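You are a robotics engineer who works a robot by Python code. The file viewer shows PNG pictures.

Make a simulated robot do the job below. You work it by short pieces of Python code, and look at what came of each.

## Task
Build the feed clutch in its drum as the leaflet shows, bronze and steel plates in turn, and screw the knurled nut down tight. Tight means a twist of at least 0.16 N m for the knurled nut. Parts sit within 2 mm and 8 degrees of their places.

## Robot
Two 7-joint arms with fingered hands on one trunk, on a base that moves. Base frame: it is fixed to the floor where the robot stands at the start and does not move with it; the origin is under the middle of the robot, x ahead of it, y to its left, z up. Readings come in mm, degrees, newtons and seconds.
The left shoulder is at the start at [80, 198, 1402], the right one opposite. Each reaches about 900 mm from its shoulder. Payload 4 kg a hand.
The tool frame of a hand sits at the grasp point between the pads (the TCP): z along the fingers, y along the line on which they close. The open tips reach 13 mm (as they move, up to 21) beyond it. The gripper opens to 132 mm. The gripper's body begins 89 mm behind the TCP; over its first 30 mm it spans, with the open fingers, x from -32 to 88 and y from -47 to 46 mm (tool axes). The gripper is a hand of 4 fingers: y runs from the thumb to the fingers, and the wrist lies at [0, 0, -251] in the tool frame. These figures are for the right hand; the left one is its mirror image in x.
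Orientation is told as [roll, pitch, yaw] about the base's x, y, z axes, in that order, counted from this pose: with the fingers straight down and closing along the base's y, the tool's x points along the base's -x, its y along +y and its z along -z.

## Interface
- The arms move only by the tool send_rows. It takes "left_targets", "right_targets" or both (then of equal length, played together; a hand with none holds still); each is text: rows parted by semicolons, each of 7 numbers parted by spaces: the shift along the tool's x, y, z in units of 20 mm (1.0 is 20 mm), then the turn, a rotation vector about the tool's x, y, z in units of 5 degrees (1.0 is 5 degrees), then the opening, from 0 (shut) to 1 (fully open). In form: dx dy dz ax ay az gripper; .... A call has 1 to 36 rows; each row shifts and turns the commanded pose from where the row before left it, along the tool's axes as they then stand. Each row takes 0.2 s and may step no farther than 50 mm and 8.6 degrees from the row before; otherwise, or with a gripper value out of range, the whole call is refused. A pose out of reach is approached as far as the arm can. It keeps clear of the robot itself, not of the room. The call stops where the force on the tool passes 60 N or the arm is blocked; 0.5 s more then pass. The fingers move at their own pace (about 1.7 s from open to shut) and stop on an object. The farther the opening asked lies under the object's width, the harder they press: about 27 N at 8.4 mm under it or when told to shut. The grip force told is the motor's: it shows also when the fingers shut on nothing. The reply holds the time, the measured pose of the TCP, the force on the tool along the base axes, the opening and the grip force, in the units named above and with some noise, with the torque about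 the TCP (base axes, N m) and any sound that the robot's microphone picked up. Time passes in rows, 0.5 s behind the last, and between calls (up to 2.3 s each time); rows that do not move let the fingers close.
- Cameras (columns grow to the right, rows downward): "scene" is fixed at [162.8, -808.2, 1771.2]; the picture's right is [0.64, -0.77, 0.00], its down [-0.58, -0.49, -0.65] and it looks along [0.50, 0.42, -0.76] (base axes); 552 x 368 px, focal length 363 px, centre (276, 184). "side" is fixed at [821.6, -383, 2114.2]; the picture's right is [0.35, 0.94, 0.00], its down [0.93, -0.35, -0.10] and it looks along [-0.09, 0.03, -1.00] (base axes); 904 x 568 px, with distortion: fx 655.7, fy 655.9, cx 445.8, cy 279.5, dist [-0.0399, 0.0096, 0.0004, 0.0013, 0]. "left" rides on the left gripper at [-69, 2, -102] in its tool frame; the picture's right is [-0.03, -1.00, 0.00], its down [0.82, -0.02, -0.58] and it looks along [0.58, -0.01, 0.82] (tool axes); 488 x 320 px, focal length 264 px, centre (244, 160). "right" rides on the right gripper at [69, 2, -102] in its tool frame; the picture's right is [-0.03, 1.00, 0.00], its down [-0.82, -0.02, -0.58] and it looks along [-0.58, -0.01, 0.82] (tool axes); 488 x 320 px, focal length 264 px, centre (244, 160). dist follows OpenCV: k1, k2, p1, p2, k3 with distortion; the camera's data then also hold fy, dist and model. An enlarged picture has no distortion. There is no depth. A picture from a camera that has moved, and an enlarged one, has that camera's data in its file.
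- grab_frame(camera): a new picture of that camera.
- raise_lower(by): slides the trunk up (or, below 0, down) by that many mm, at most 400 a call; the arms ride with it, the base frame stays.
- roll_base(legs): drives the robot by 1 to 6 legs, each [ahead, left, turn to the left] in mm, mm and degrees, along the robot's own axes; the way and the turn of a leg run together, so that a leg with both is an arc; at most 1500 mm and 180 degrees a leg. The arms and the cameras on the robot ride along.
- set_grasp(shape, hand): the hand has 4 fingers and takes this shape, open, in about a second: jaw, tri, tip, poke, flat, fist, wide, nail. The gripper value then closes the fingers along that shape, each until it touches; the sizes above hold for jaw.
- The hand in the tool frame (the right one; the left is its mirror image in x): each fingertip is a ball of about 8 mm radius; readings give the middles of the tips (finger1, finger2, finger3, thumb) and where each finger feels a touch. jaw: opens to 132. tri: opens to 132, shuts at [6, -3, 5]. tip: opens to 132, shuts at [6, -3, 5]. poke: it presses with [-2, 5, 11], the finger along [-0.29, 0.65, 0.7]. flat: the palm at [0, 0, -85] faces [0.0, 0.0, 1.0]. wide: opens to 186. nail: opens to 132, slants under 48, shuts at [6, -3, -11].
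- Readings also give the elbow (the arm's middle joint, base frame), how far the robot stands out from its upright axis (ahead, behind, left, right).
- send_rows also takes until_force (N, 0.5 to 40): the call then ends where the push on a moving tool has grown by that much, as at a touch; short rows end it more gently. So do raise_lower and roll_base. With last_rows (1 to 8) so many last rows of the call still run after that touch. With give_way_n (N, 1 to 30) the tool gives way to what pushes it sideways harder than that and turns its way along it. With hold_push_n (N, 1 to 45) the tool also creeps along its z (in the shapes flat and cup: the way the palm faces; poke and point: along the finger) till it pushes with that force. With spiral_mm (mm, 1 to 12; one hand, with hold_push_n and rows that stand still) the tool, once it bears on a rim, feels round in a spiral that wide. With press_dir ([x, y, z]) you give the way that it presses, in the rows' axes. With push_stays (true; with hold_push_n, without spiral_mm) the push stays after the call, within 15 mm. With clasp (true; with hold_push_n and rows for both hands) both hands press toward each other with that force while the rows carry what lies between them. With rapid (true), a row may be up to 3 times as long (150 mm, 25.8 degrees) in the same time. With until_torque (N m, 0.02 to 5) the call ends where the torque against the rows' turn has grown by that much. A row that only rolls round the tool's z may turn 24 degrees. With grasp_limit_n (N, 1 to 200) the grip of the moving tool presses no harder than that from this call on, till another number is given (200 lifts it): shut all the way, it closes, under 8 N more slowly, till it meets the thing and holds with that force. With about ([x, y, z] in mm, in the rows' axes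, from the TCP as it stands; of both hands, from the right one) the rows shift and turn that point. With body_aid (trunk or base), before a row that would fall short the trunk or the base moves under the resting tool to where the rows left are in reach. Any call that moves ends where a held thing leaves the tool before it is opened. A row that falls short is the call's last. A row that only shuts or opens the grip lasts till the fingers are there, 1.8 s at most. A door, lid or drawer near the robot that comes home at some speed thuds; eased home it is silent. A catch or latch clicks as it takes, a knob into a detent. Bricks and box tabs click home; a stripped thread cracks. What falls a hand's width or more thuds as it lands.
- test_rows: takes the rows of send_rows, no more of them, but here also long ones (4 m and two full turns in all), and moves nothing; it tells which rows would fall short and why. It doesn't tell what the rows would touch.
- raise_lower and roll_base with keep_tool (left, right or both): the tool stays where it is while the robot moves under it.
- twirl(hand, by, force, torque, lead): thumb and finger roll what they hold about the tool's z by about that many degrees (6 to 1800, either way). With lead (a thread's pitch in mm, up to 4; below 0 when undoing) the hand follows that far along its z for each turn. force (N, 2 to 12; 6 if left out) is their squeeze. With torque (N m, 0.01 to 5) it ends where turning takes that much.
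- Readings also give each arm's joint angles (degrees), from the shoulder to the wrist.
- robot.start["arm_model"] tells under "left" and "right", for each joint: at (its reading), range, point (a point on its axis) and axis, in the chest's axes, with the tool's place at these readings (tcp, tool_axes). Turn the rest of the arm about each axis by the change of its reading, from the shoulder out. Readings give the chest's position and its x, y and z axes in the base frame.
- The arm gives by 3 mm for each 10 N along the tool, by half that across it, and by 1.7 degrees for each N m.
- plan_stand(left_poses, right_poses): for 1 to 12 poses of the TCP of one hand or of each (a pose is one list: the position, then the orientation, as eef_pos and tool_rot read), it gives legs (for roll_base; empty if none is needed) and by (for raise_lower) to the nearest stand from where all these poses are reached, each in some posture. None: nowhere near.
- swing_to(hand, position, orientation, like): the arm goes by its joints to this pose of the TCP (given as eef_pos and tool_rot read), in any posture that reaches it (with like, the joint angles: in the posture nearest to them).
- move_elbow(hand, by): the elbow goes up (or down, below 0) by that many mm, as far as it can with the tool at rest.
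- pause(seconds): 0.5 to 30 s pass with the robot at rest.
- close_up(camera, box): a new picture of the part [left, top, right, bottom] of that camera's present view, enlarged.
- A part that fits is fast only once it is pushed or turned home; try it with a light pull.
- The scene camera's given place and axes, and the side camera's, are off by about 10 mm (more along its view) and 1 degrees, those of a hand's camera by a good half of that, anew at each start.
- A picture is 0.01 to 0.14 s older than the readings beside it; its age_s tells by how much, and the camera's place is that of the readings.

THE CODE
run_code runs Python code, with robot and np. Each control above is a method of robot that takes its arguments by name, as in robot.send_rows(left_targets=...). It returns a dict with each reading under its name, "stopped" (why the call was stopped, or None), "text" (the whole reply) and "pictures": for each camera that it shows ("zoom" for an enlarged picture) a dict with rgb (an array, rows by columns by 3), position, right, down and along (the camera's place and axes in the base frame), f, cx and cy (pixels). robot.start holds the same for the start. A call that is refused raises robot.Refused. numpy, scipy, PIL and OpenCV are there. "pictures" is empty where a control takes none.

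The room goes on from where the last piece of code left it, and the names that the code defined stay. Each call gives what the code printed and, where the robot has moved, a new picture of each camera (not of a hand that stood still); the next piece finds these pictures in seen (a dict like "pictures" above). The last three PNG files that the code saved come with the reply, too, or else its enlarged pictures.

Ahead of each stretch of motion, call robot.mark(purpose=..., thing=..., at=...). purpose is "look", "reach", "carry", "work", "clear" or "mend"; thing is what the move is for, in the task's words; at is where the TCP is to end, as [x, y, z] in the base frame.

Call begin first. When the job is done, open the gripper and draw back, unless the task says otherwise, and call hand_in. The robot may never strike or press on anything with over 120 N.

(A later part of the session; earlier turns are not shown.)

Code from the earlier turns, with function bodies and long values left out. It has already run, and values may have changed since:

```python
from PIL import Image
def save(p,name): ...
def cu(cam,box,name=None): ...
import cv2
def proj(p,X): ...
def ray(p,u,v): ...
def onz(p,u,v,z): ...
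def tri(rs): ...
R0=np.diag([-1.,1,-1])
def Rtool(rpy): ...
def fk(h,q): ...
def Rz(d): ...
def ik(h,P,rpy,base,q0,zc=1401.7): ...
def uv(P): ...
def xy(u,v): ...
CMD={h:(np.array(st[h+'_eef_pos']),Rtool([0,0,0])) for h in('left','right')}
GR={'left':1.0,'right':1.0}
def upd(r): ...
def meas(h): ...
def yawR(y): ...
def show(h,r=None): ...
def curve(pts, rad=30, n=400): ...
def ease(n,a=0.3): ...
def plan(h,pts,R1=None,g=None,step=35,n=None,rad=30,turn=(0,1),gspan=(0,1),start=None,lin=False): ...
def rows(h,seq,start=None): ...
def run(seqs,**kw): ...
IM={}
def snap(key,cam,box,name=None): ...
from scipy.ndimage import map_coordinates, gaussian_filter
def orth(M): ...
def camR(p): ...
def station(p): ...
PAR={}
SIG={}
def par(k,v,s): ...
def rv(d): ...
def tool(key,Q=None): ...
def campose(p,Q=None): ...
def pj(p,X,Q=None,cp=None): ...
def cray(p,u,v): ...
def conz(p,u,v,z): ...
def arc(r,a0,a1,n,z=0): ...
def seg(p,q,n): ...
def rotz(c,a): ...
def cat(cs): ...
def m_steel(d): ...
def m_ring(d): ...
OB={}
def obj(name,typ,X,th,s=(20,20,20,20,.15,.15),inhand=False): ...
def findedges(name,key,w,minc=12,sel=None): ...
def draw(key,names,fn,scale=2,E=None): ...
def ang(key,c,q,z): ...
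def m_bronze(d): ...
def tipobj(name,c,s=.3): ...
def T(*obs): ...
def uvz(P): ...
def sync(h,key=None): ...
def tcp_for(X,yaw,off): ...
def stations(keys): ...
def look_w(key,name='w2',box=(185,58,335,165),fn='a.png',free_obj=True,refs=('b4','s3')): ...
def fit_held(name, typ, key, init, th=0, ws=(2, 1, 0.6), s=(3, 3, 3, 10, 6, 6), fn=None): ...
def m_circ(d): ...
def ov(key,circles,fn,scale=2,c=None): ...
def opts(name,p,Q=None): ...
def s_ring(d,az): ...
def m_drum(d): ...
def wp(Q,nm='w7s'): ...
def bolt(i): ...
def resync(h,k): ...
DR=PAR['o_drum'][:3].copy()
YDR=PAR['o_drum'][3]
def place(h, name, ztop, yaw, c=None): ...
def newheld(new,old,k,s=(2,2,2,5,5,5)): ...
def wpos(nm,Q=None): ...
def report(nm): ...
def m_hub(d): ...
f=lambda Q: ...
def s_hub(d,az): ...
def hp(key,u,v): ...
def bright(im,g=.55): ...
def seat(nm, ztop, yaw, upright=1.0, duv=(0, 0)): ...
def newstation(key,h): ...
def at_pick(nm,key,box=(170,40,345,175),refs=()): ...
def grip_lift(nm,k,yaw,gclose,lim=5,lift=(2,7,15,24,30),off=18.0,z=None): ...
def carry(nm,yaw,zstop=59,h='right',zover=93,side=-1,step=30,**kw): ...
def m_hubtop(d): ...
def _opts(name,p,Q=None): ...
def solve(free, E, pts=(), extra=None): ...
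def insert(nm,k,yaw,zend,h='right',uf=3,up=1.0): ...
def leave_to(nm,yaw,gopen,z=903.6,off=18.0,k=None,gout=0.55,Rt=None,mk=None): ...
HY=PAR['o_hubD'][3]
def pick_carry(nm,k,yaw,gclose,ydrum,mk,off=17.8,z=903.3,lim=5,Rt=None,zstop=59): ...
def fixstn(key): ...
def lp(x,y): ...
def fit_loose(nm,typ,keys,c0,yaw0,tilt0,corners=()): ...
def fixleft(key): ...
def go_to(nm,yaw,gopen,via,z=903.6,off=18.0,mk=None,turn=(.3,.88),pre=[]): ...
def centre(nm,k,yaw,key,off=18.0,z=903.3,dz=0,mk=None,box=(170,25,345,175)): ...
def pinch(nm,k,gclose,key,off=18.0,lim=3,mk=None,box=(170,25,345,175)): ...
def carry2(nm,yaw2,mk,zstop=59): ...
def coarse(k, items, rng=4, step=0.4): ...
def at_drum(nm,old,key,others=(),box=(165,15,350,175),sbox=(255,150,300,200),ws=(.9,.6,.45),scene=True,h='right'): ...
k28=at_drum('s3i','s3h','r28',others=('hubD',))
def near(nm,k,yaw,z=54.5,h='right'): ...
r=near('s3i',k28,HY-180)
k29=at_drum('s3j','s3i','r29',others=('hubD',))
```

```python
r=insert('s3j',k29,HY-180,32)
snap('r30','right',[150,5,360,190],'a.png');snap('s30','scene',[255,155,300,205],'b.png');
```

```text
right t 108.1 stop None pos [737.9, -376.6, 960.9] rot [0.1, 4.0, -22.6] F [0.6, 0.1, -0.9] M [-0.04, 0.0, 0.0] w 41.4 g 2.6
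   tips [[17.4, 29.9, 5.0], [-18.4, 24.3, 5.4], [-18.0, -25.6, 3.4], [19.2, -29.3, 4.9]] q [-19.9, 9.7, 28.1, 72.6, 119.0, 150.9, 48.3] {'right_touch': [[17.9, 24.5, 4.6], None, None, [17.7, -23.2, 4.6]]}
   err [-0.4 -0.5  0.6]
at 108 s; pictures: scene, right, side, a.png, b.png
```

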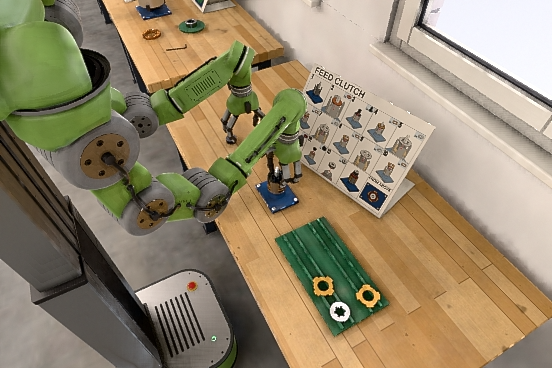

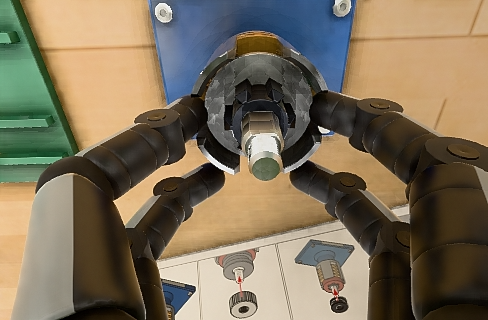

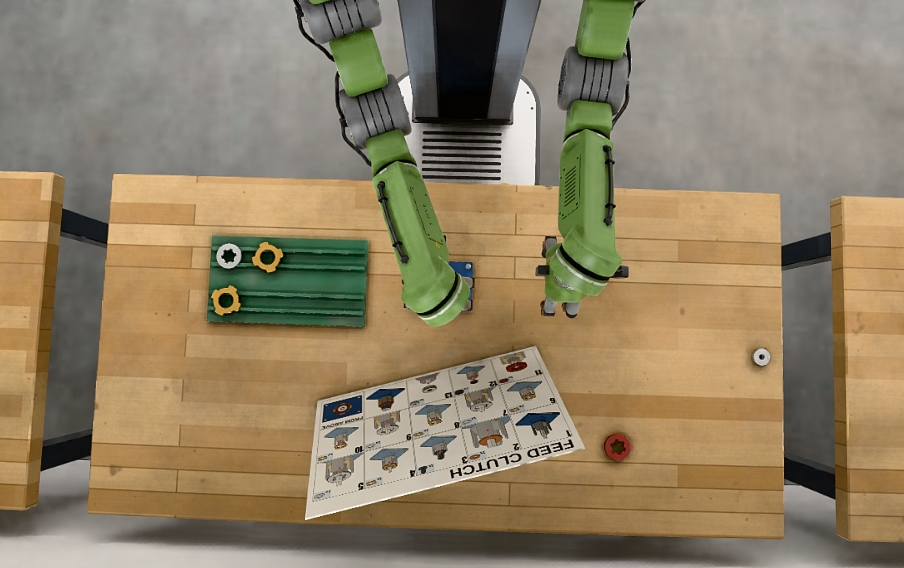

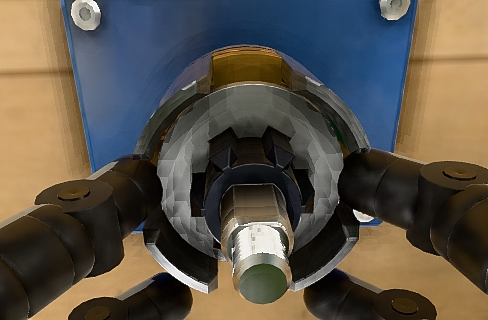

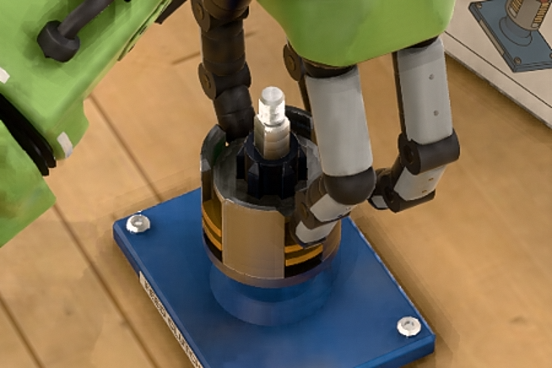

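```python
k30=fixstn('r30')
yb=PAR['o_b1'][3]+90
r=leave_to('b1',yb,0.55,z=904.2,k=k30,mk='third bronze plate')
if r:
    k31=at_pick('b1','r31',box=(170,25,345,175));snap('l31','left',[205,240,280,320],'c.png')
```

```text
tool-cmd [ 0.05  0.32 -0.36] [0.1  0.06 0.2 ]
31 every row is in reach
right t 115.7 stop None pos [557.7, -637.7, 905.0] rot [0.2, -0.2, 86.1] F [0.2, -0.3, 0.2] M [0.0, -0.04, 0.0] w 71.9 g 0.0
   tips [[17.8, 44.0, 4.4], [-17.7, 44.3, 4.8], [-18.1, -43.9, 4.9], [17.4, -44.0, 5.3]] q [23.8, -19.2, 55.0, 63.5, 137.0, 123.7, -85.3] {}
   err [ 0.3 -2.2  0.8]
b1 in tool [16.43  0.54  7.83] yaw rel -89.84 tool-cmd [ 0.51 -1.63  1.04] [0.12 0.19 0.45]
at 116 s; pictures: scene, right, side, a.png, c.png
```

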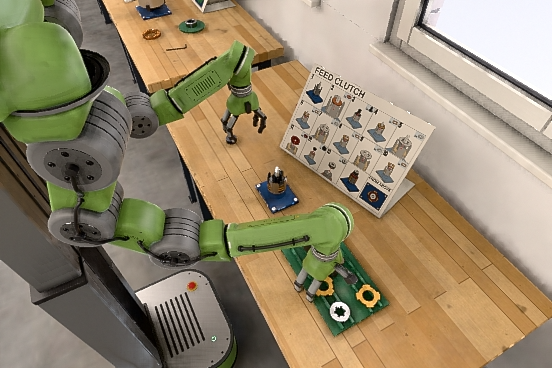

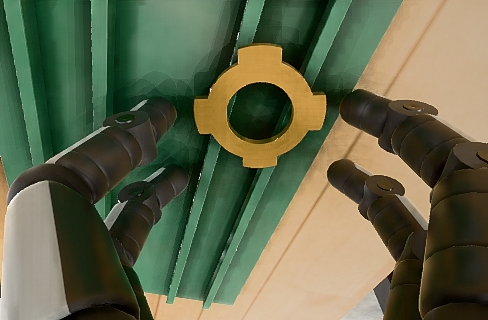

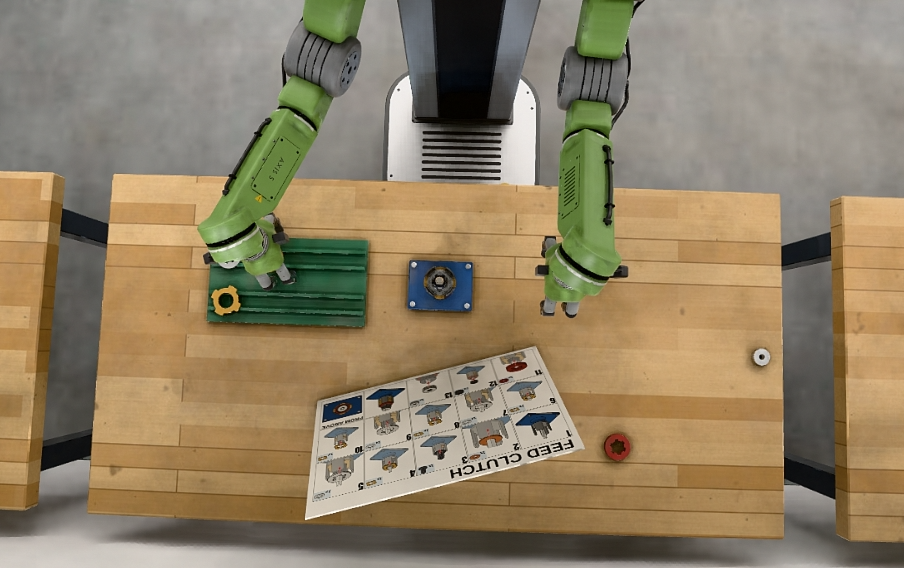

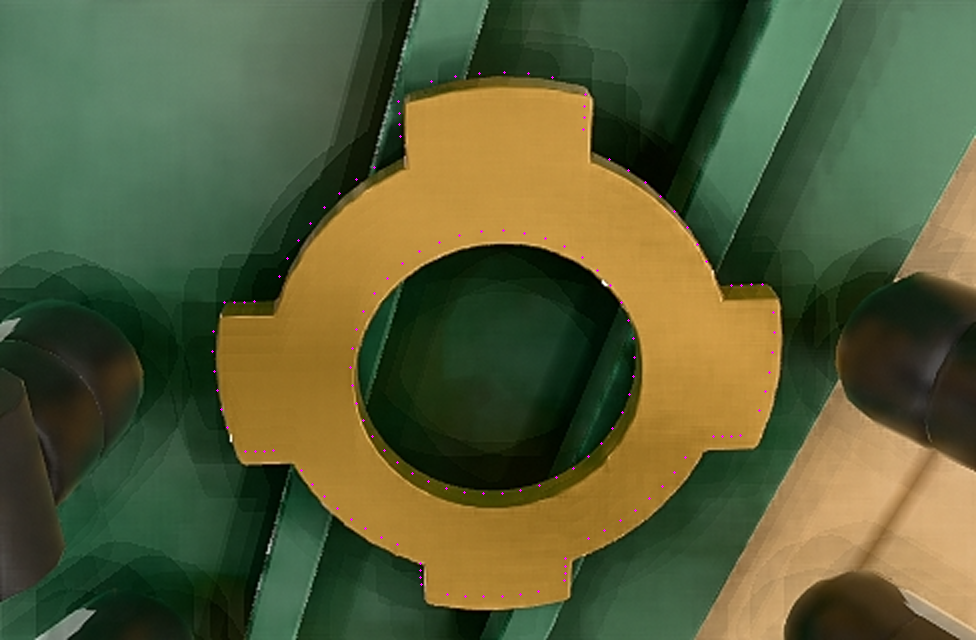

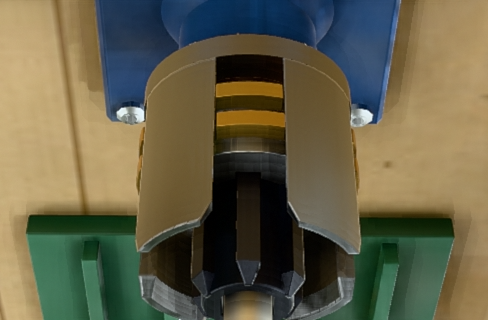

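```python
def at_pick(nm,key,box=(170,25,345,175)):
    snap(key,'right',box);k=newstation(key,'right');SIG[k][:3]=1.5
    coarse(k,[(nm,key)])
    for w in(.9,.6,.5):
        E=[findedges(nm,key,w)];C=solve([k],E)
    P,R=tool(k);M=R@R0
    print(nm,'in tool',(R.T@(PAR['o_'+nm][:3]-P)).round(2),'yaw rel',round(PAR['o_'+nm][3]-np.degrees(np.arctan2(M[1,0],M[0,0])),2),'tool-cmd',P-CMD['right'][0],C[k][:3])
    draw(key,[nm],'a.png');return k
k31=at_pick('b1','r31')
fixleft('l31');snap('s31','scene',[255,160,300,205]);snap('z31','side',[415,262,465,302])
obj('s3x','steel',DR+[0,0,24],HY,(1,1,5,3,10,10))
Image.fromarray(bright(np.hstack([draw('l31',['s3x'],None),cv2.resize(draw('s31',['s3x'],None),(960,640))]),.7)).save('b.png');draw('z31',['s3x'],'c.png',1);
```

```text
coarse 1.2 -2.8
b1 in tool [15.61  1.07  6.26] yaw rel -89.84 tool-cmd [ 0.97 -2.48 -0.53] [0.07 0.12 0.24]
at 116 s; pictures: a.png, b.png, c.png
```

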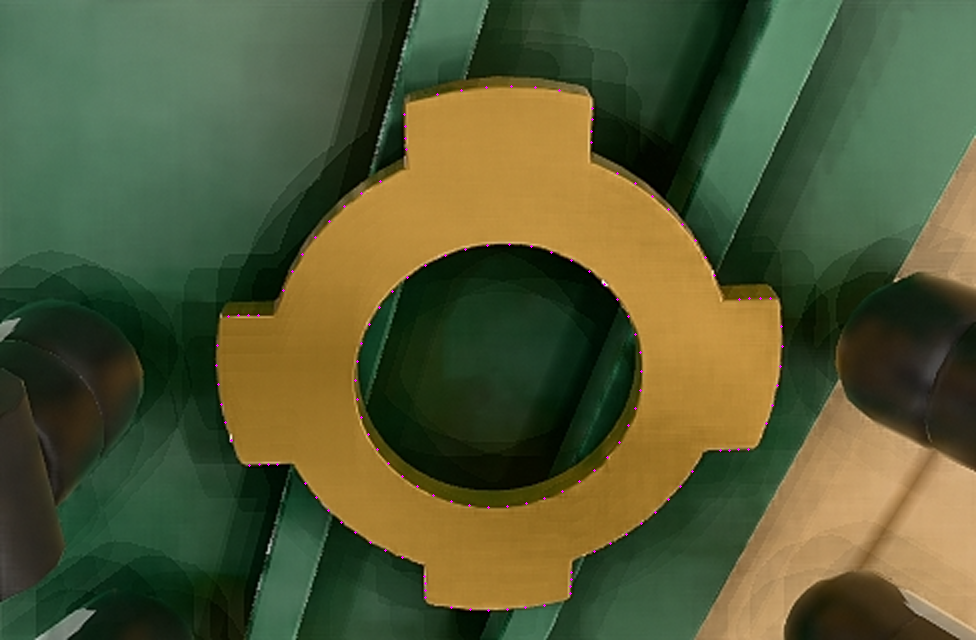

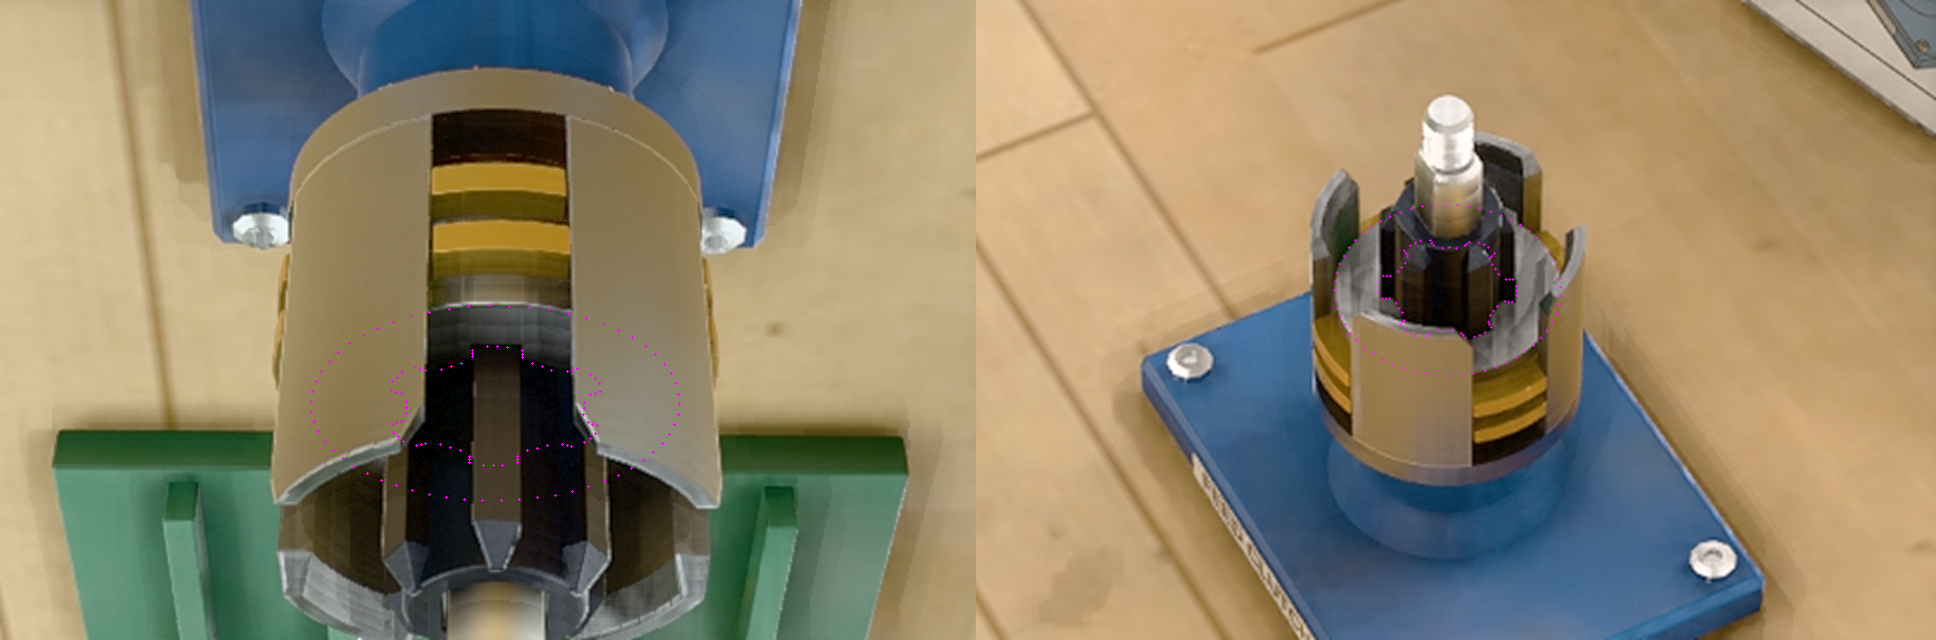

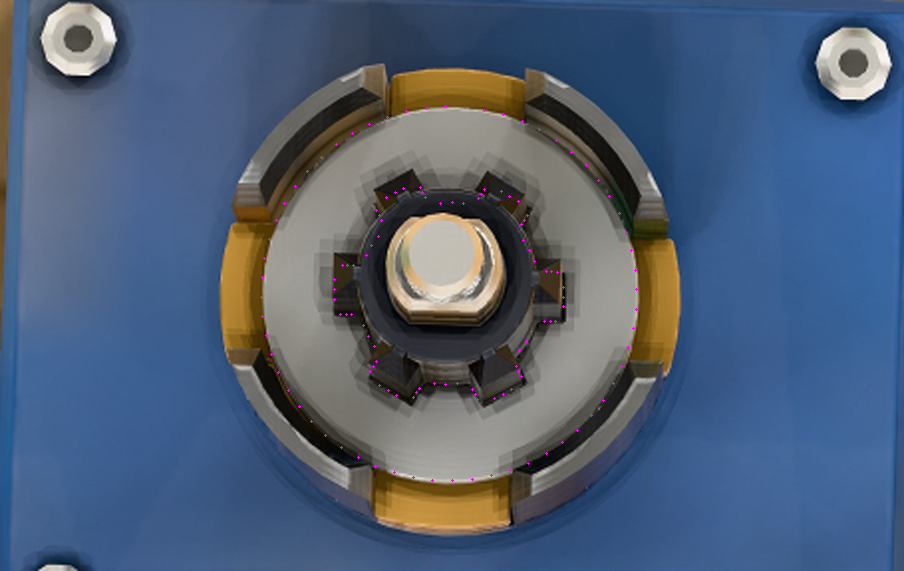

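```python
k32=centre('b1',k31,yb,'r32',off=17.9,mk='third bronze plate')
```

```text
right t 116.3 stop None pos [554.7, -636.0, 904.4] rot [-0.2, 0.0, 86.0] F [-0.8, 0.2, -0.7] M [0.02, 0.01, 0.0] w 71.9 g 0.1
   tips [[17.8, 44.0, 4.4], [-17.7, 44.3, 4.8], [-18.1, -43.9, 4.9], [17.4, -44.0, 5.3]] q [23.7, -20.3, 55.3, 64.7, 137.2, 123.3, -85.0] {}
   err [-2.7 -0.4  1.1]
coarse -0.8 0.4
b1 in tool [17.82 -0.81  6.82] yaw rel -89.81 tool-cmd [-0.77 -0.01  0.85] [0.07 0.12 0.25]
at 116 s; pictures: scene, side, a.png
```

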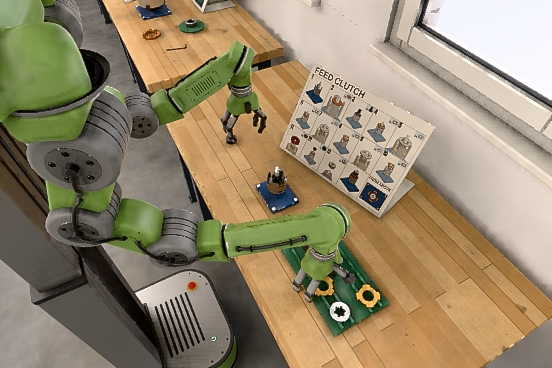

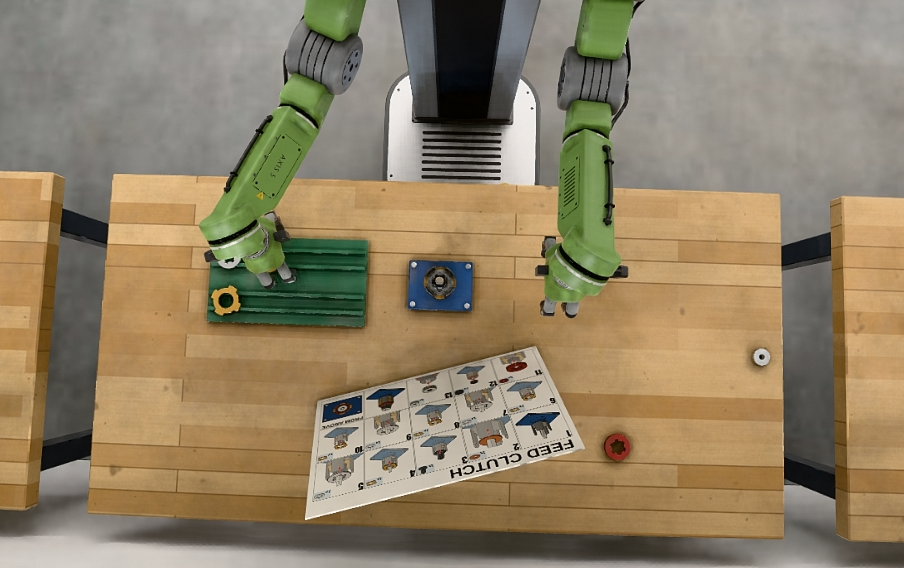

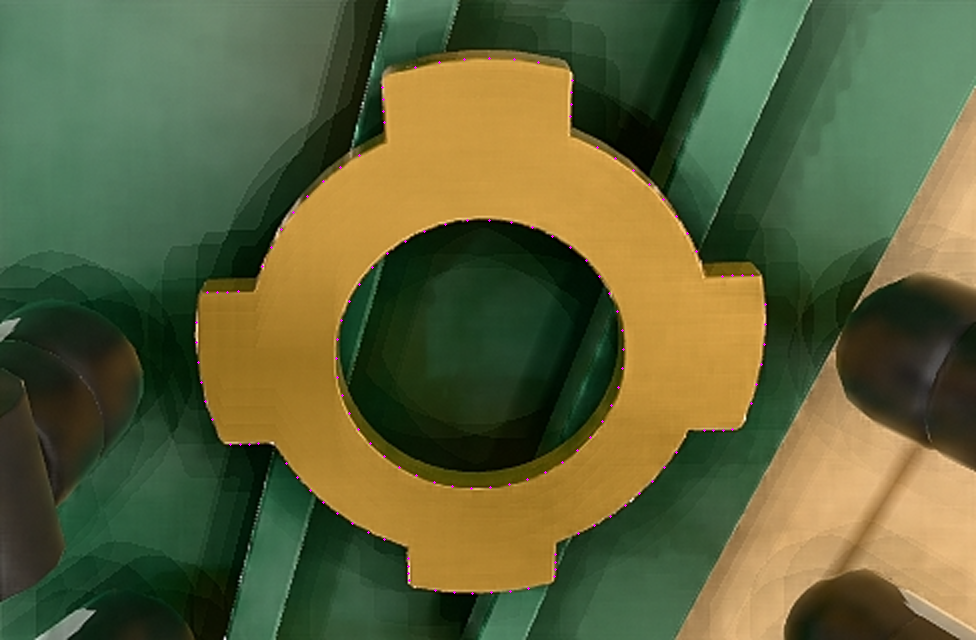

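```python
def pinch(nm,k,gclose,key,off=18.0,lim=3,mk=None,box=(170,25,345,175),dy=0,ztop=6.1):
    Pa,Ra=tool(k)
    c=Ra.T@(PAR['o_'+nm][:3]-Pa);dx=(c[0]-off)*0.9
    CMD['right']=(Pa,Ra);P=Pa+Ra@np.array([dx,c[1]*.5+dy,max(0,(c[2]-ztop)*.7)])
    robot.mark(purpose='reach',thing=mk+' (close on it)',at=P.round(1).tolist())
    r=run({'right':[(P,Ra,GR['right'])]+[(P,Ra,gclose)]*2},grasp_limit_n=lim)
    M=Ra@R0;d=PAR['o_'+nm];th=np.degrees(np.arctan2(*(M.T@Rz(d[3]))[[1,0],0]))
    snap(key,'right',box);OB.pop(nm+'h',None)
    fit_held(nm+'h',OB[nm]['t'],key,[off,0,6],th=th,s=(3,3,3,3,1,1),ws=(1.5,.8,.5),fn='b.png')
    return r
r=pinch('b1',k32,0.385,'r33',off=17.8,mk='third bronze plate',dy=-1.2)
```

```text
right t 117.8 stop None pos [558.2, -635.6, 902.9] rot [-0.2, 0.0, 86.0] F [2.7, -0.4, 0.6] M [0.0, -0.06, -0.06] w 53.6 g 2.6
   tips [[19.1, 35.0, 4.8], [-18.0, 29.8, 3.5], [-18.6, -35.9, 4.7], [18.1, -35.3, 5.0]] q [23.4, -19.7, 54.9, 64.4, 137.4, 123.1, -84.5] {'right_touch': [[18.0, 29.0, 4.5], None, [-20.5, -29.9, 6.9], [18.5, -29.4, 5.4]]}
   err [-0.   0.2 -0.7]
b1h in tool [18.29  0.1   5.75] yaw -89.64 tilt [0.3 0. ] +- [0.15 0.07 0.36 0.22 0.51 0.59] n 124
at 118 s; pictures: scene, right, side, b.png
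```

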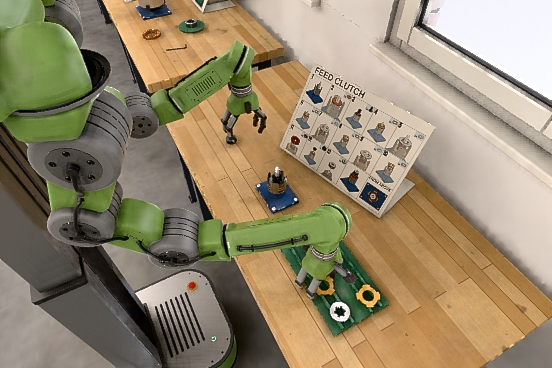

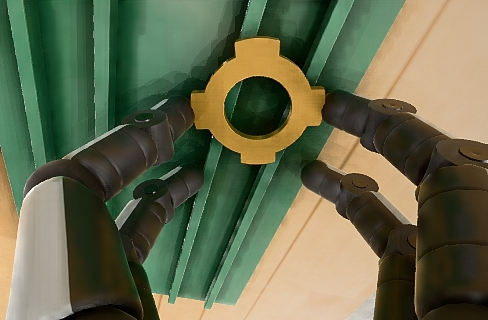

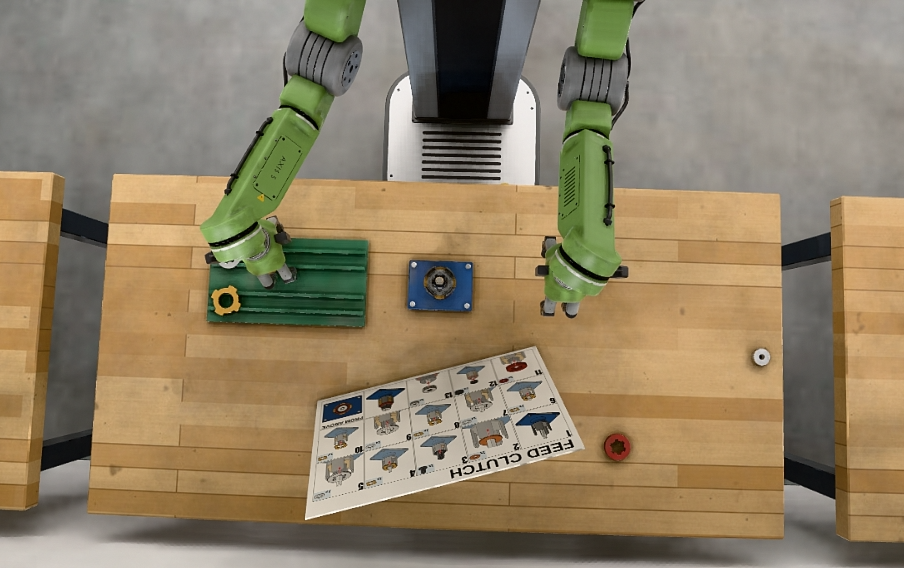

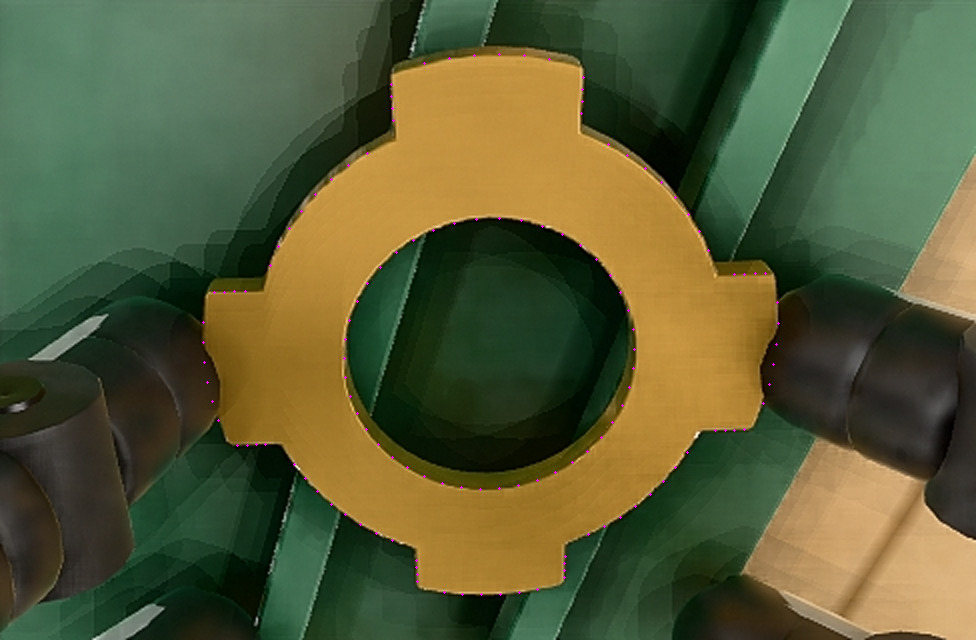

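```python
def carry2(nm,yaw2,mk,zstop=59,**kw):
    P,R=CMD['right'];g=GR['right']
    P2,R2=seat(nm+'h',zstop,yaw2,upright=0);P1,_=seat(nm+'h',92,yaw2,upright=0)
    e=P1-P;e[2]=0;L=np.linalg.norm(e);e/=L
    a=P+e*max(30,min(170,L-100));a[2]=P1[2]
    sq=[(P+[0,0,dz],R,g) for dz in(2,8)]
    sq+=plan('right',[P+[0,0,40],a,P1],R2,rad=55,step=42,turn=(0.03,.97),start=sq[-1][:2])
    sq+=plan('right',[P2],R2,n=4,start=sq[-1][:2])
    t=robot.test_rows(right_targets=rows('right',sq))['text'];print(len(sq),t.split('\n')[0])
    if 'fall short' in t: return None
    robot.mark(purpose='carry',thing=mk,at=P2.round(1).tolist())
    return run({'right':sq},**kw)
r=carry2('b1',YDR,'third bronze plate',zstop=57,grasp_limit_n=2.2)
if r: k34=at_drum('b1i','b1h','r34',others=('hubD',))
```

```text
18 every row is in reach
right t 121.7 stop None pos [728.0, -349.8, 986.1] rot [-0.1, 0.0, 66.9] F [0.5, 0.6, -0.2] M [0.03, 0.0, -0.02] w 52.7 g 2.0
   tips [[19.1, 35.0, 4.8], [-17.8, 31.1, 3.7], [-18.8, -32.2, 4.6], [18.1, -35.3, 5.0]] q [-24.4, -3.9, 50.1, 65.3, 122.0, 145.1, -32.9] {'right_touch': [[18.9, 29.6, 4.6], None, None, [19.1, -29.0, 4.8]]}
   err [-1.   2.  -0.4]
coarse -0.4 1.2
b1i in tool [18.57  0.12  6.47] vs drum u,v,z [ 0.79 -0.97 56.56] yaw vs drum -0.05 tilt u,v [-1.6 -0. ]
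tool-cmd [-0.5   1.38  0.24] +- [0.06 0.08 0.21] [0.12 0.06 0.24 0.21 0.43 0.38]
at 122 s; pictures: scene, right, side, a.png
```

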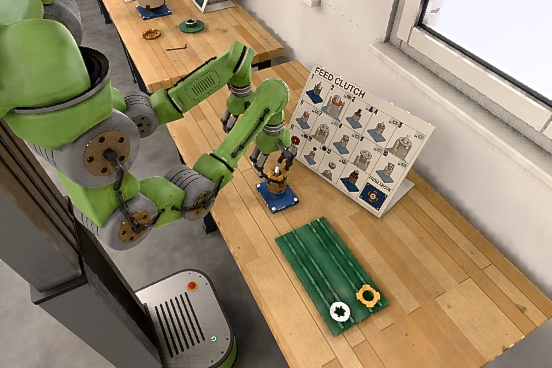

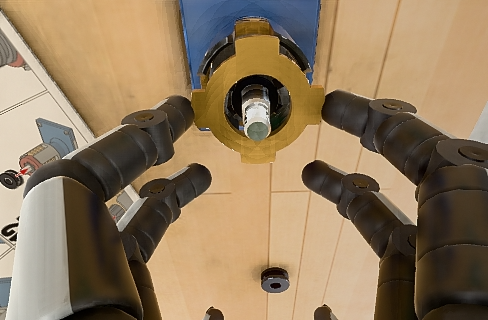

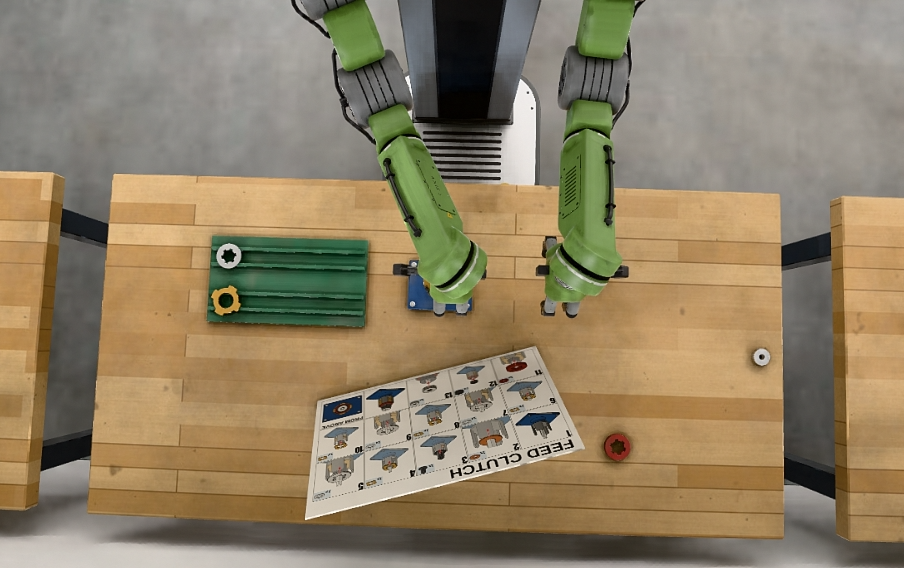

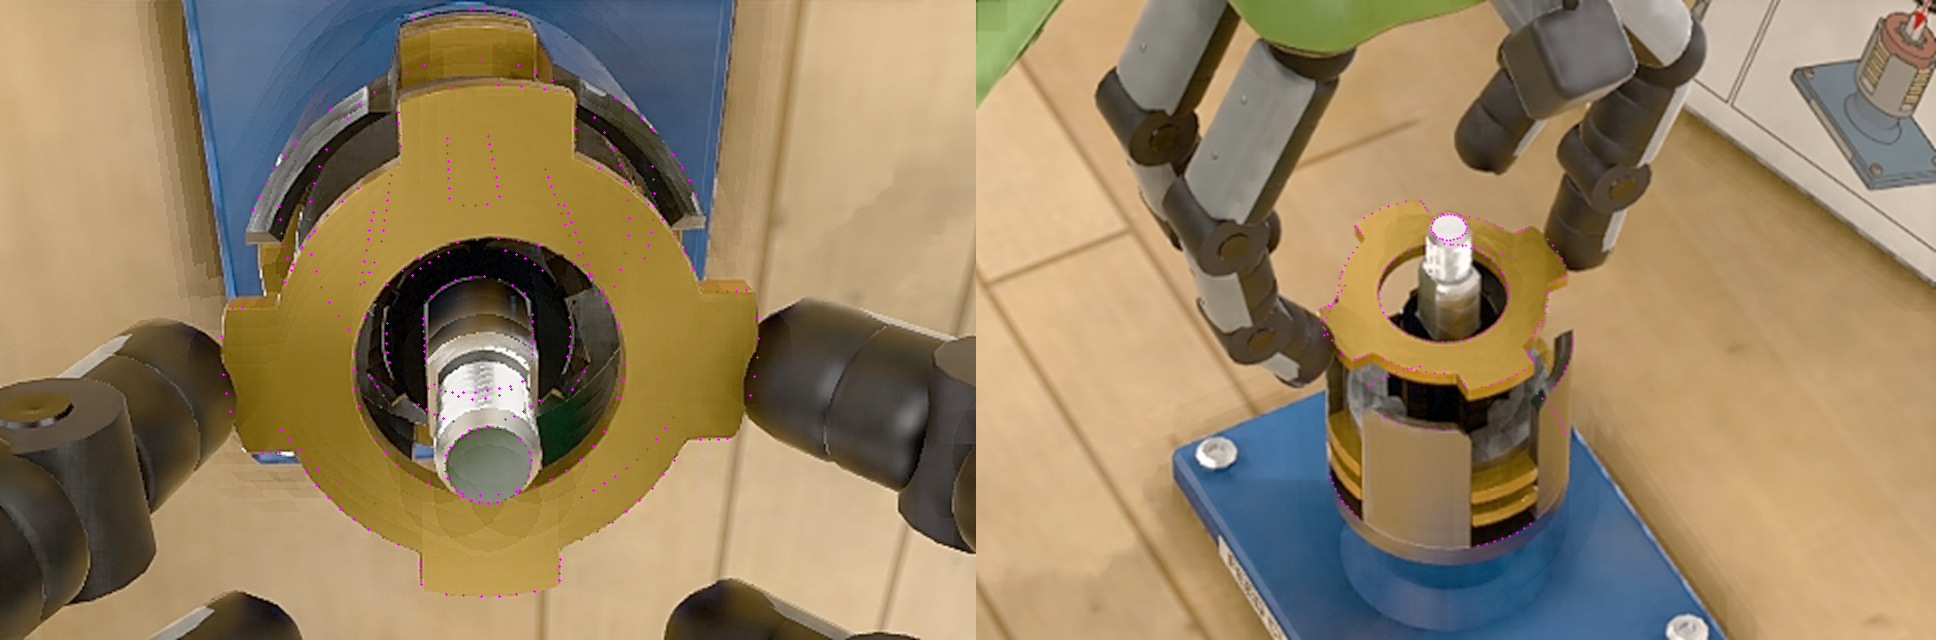

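```python
r=near('b1i',k34,YDR,z=50.5)
k35=at_drum('b1j','b1i','r35',others=('hubD',))
```

```text
right t 122.7 stop None pos [728.3, -350.4, 980.1] rot [0.0, 1.5, 66.8] F [-0.6, -1.0, -0.8] M [0.01, 0.01, 0.04] w 52.7 g 1.9
   tips [[19.1, 35.0, 4.8], [-17.8, 31.1, 3.7], [-18.8, -32.2, 4.6], [18.1, -35.3, 5.0]] q [-25.1, -3.1, 49.0, 64.6, 121.3, 144.2, -31.9] {'right_touch': [[19.0, 28.6, 4.8], None, None, [18.2, -28.5, 5.5]]}
   err [-0.8  0.9 -0.1]
coarse -0.4 0.4
b1j in tool [18.74  0.11  6.3 ] vs drum u,v,z [ 0.13 -0.47 51.  ] yaw vs drum -0.0 tilt u,v [-0.5  0.1]
tool-cmd [-0.29  0.42  0.38] +- [0.06 0.08 0.19] [0.12 0.06 0.23 0.21 0.42 0.37]
at 123 s; pictures: scene, right, side, a.png
```

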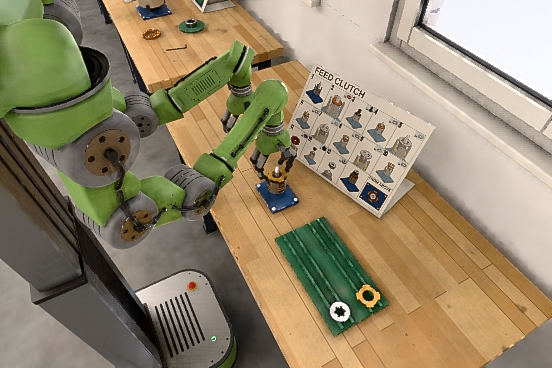

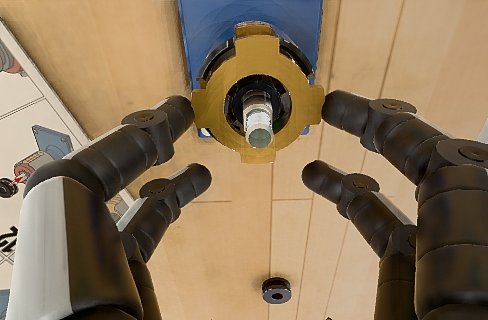

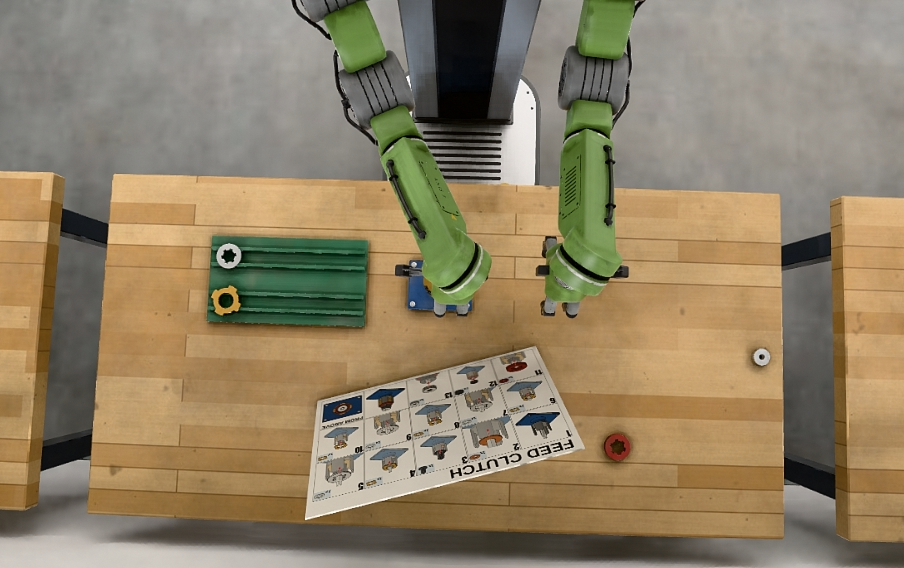

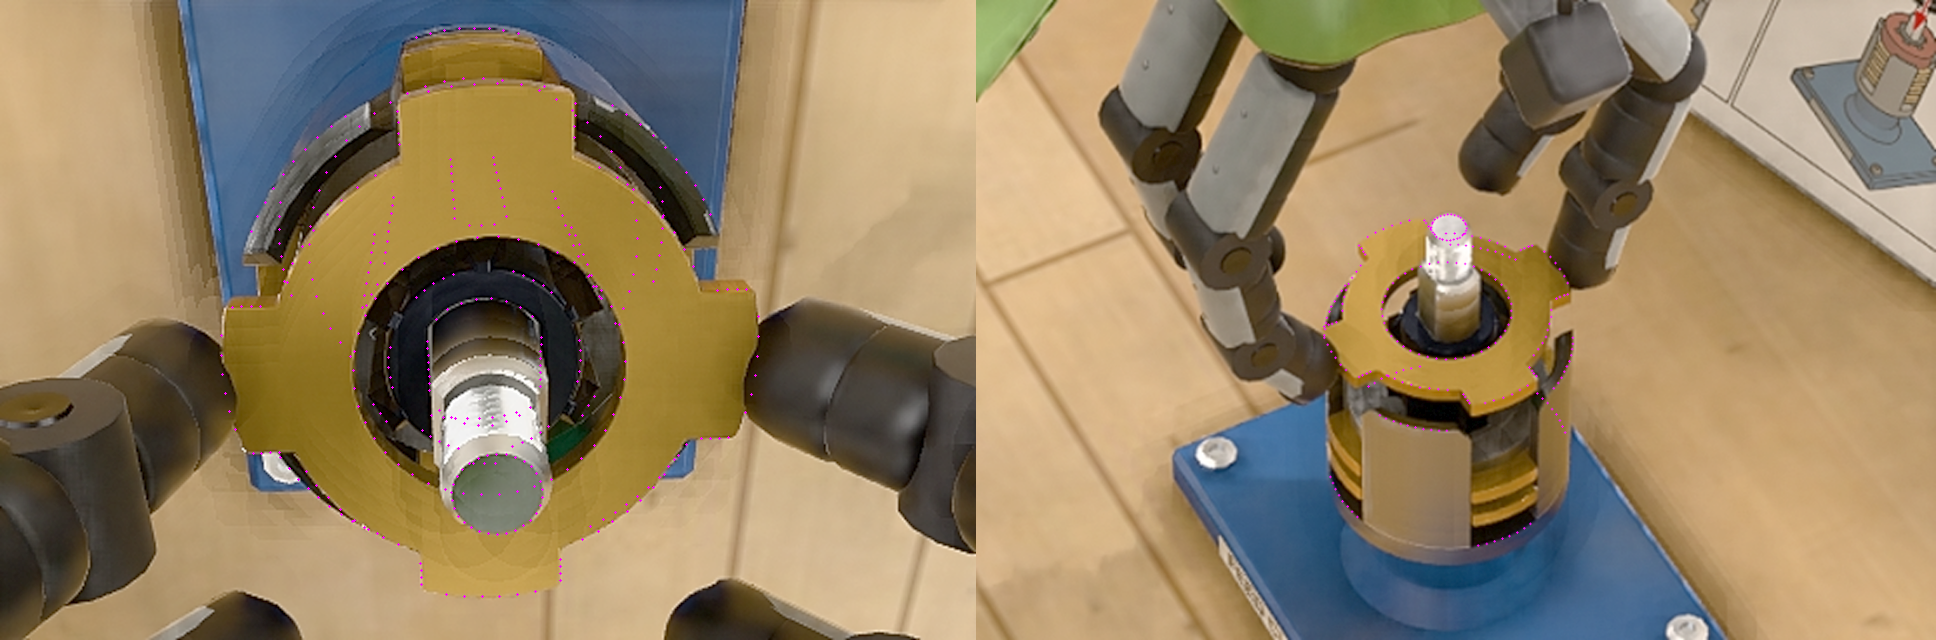

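```python
r=insert('b1j',k35,YDR,29.5)
snap('r36','right',[150,5,360,190],'a.png');snap('s36','scene',[255,155,300,205],'b.png');
```

```text
right t 124.5 stop None pos [728.6, -350.4, 958.7] rot [-0.2, 2.2, 67.0] F [-0.3, 1.0, 0.0] M [0.04, 0.01, -0.02] w 52.8 g 2.3
   tips [[18.0, 35.9, 5.0], [-17.8, 31.1, 3.7], [-18.8, -32.2, 4.6], [18.1, -35.3, 5.0]] q [-25.4, -1.7, 44.2, 65.4, 124.4, 139.1, -28.0] {'right_touch': [[18.9, 28.7, 5.6], None, None, [19.1, -29.7, 4.9]]}
   err [-0.7  0.8 -0.2]
at 125 s; pictures: scene, right, side, a.png, b.png
```

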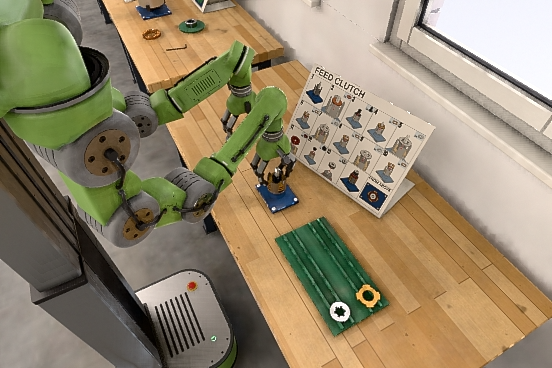

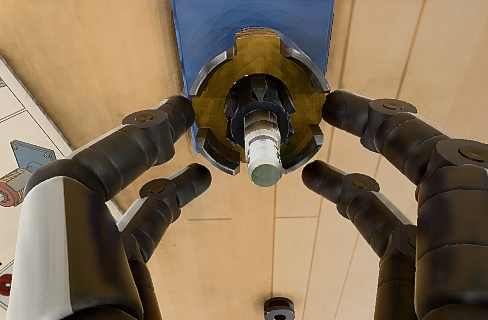

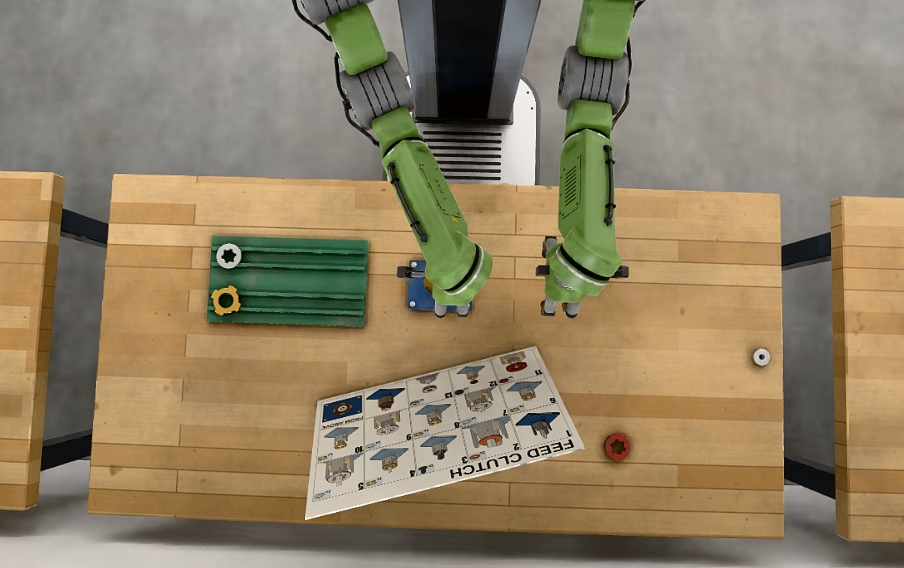

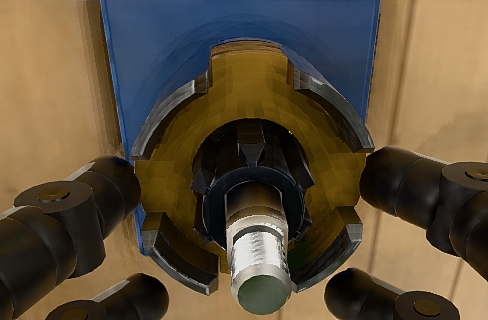

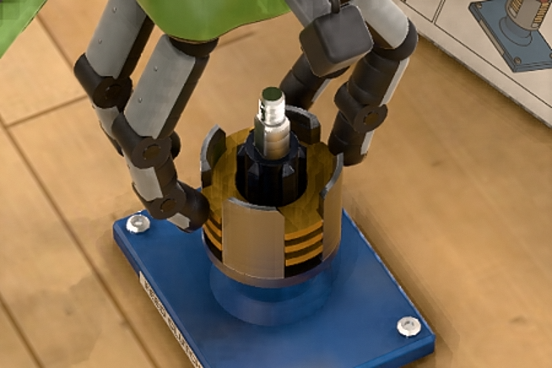

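```python
k36=fixstn('r36')
ys=[y for y in (PAR['o_s1'][3]+YDR+90-HY+60*np.arange(-3,5)) if 40<y<100][0];print(ys)
r=leave_to('s1',ys,0.45,z=904.2,k=k36,mk='third steel plate')
if r:
    k37=at_pick('s1','r37');snap('l37','left',[205,240,280,320],'c.png')
```

```text
tool-cmd [ 0.1   0.11 -0.93] [0.06 0.1  0.19]
79.22500766821709
21 every row is in reach
right t 129.9 stop None pos [531.0, -705.4, 903.3] rot [0.0, -0.4, 79.5] F [0.1, 0.5, -0.4] M [0.02, 0.0, 0.0] w 59.9 g 0.0
   tips [[17.7, 38.9, 6.5], [-18.1, 38.6, 5.3], [-17.9, -37.6, 4.5], [17.6, -37.5, 5.1]] q [33.0, -8.5, 47.3, 60.2, 137.5, 123.2, -87.8] {}
   err [ 0.1 -1.4 -0.9]
coarse 0.8 -1.6
s1 in tool [16.74  1.07  6.07] yaw rel -180.33 tool-cmd [ 0.73 -1.45 -0.63] [0.07 0.13 0.27]
at 130 s; pictures: scene, right, side, a.png, c.png
```

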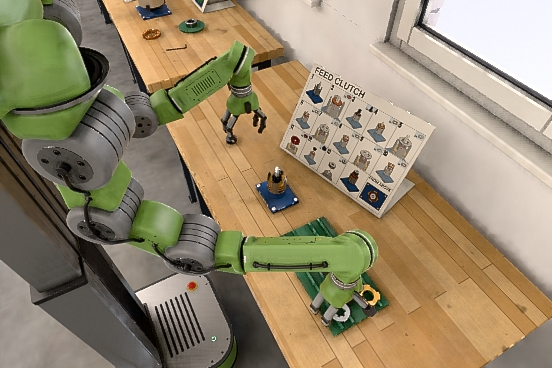

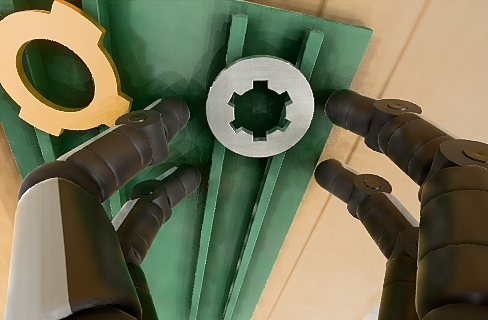

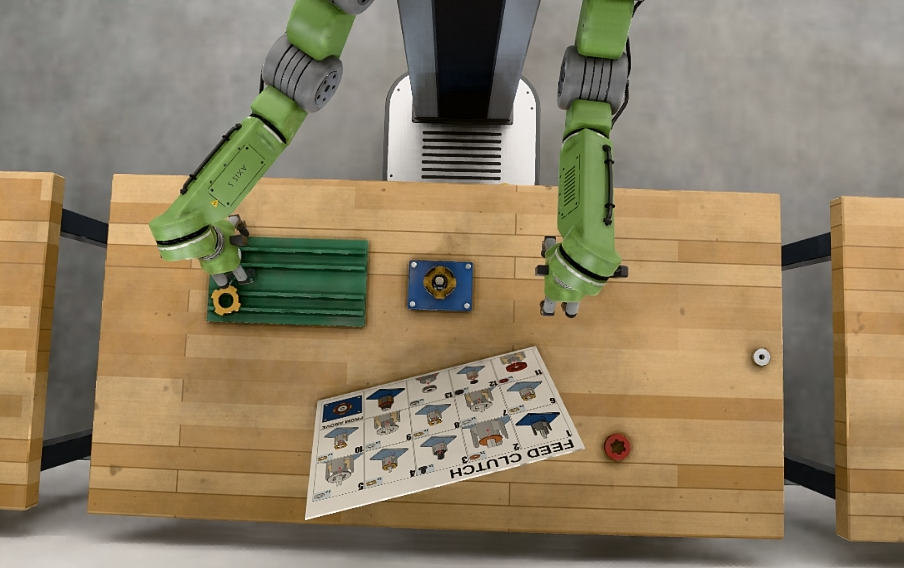

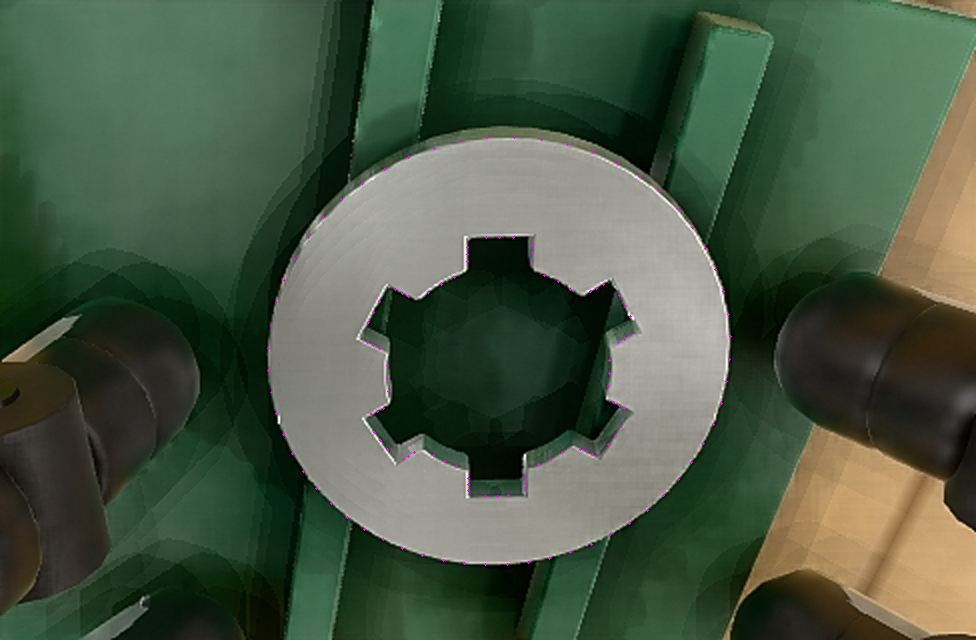

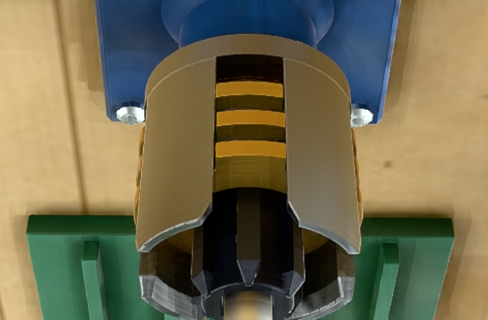

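```python
r=pinch('s1',k37,0.303,'r38',off=17.75,mk='third steel plate',dy=-0.5)
```

```text
right t 131.1 stop None pos [532.0, -705.0, 903.4] rot [0.0, -0.4, 79.5] F [2.6, -0.1, 0.8] M [0.01, -0.02, -0.02] w 43.3 g 3.0
   tips [[17.7, 29.6, 5.3], [-17.9, 26.1, 4.9], [-17.5, -30.0, 5.0], [17.6, -29.4, 4.9]] q [32.9, -8.6, 47.3, 60.4, 137.6, 123.1, -87.5] {'right_touch': [[17.8, 23.7, 4.9], None, [-20.1, -24.4, 7.8], [18.8, -23.3, 5.0]]}
   err [ 0.3 -0.5 -0.2]
s1h in tool [17.11  0.41  6.21] yaw 179.72 tilt [-0.1 -0. ] +- [0.17 0.07 0.4  0.41 0.63 0.64] n 125
at 131 s; pictures: scene, right, side, b.png
```

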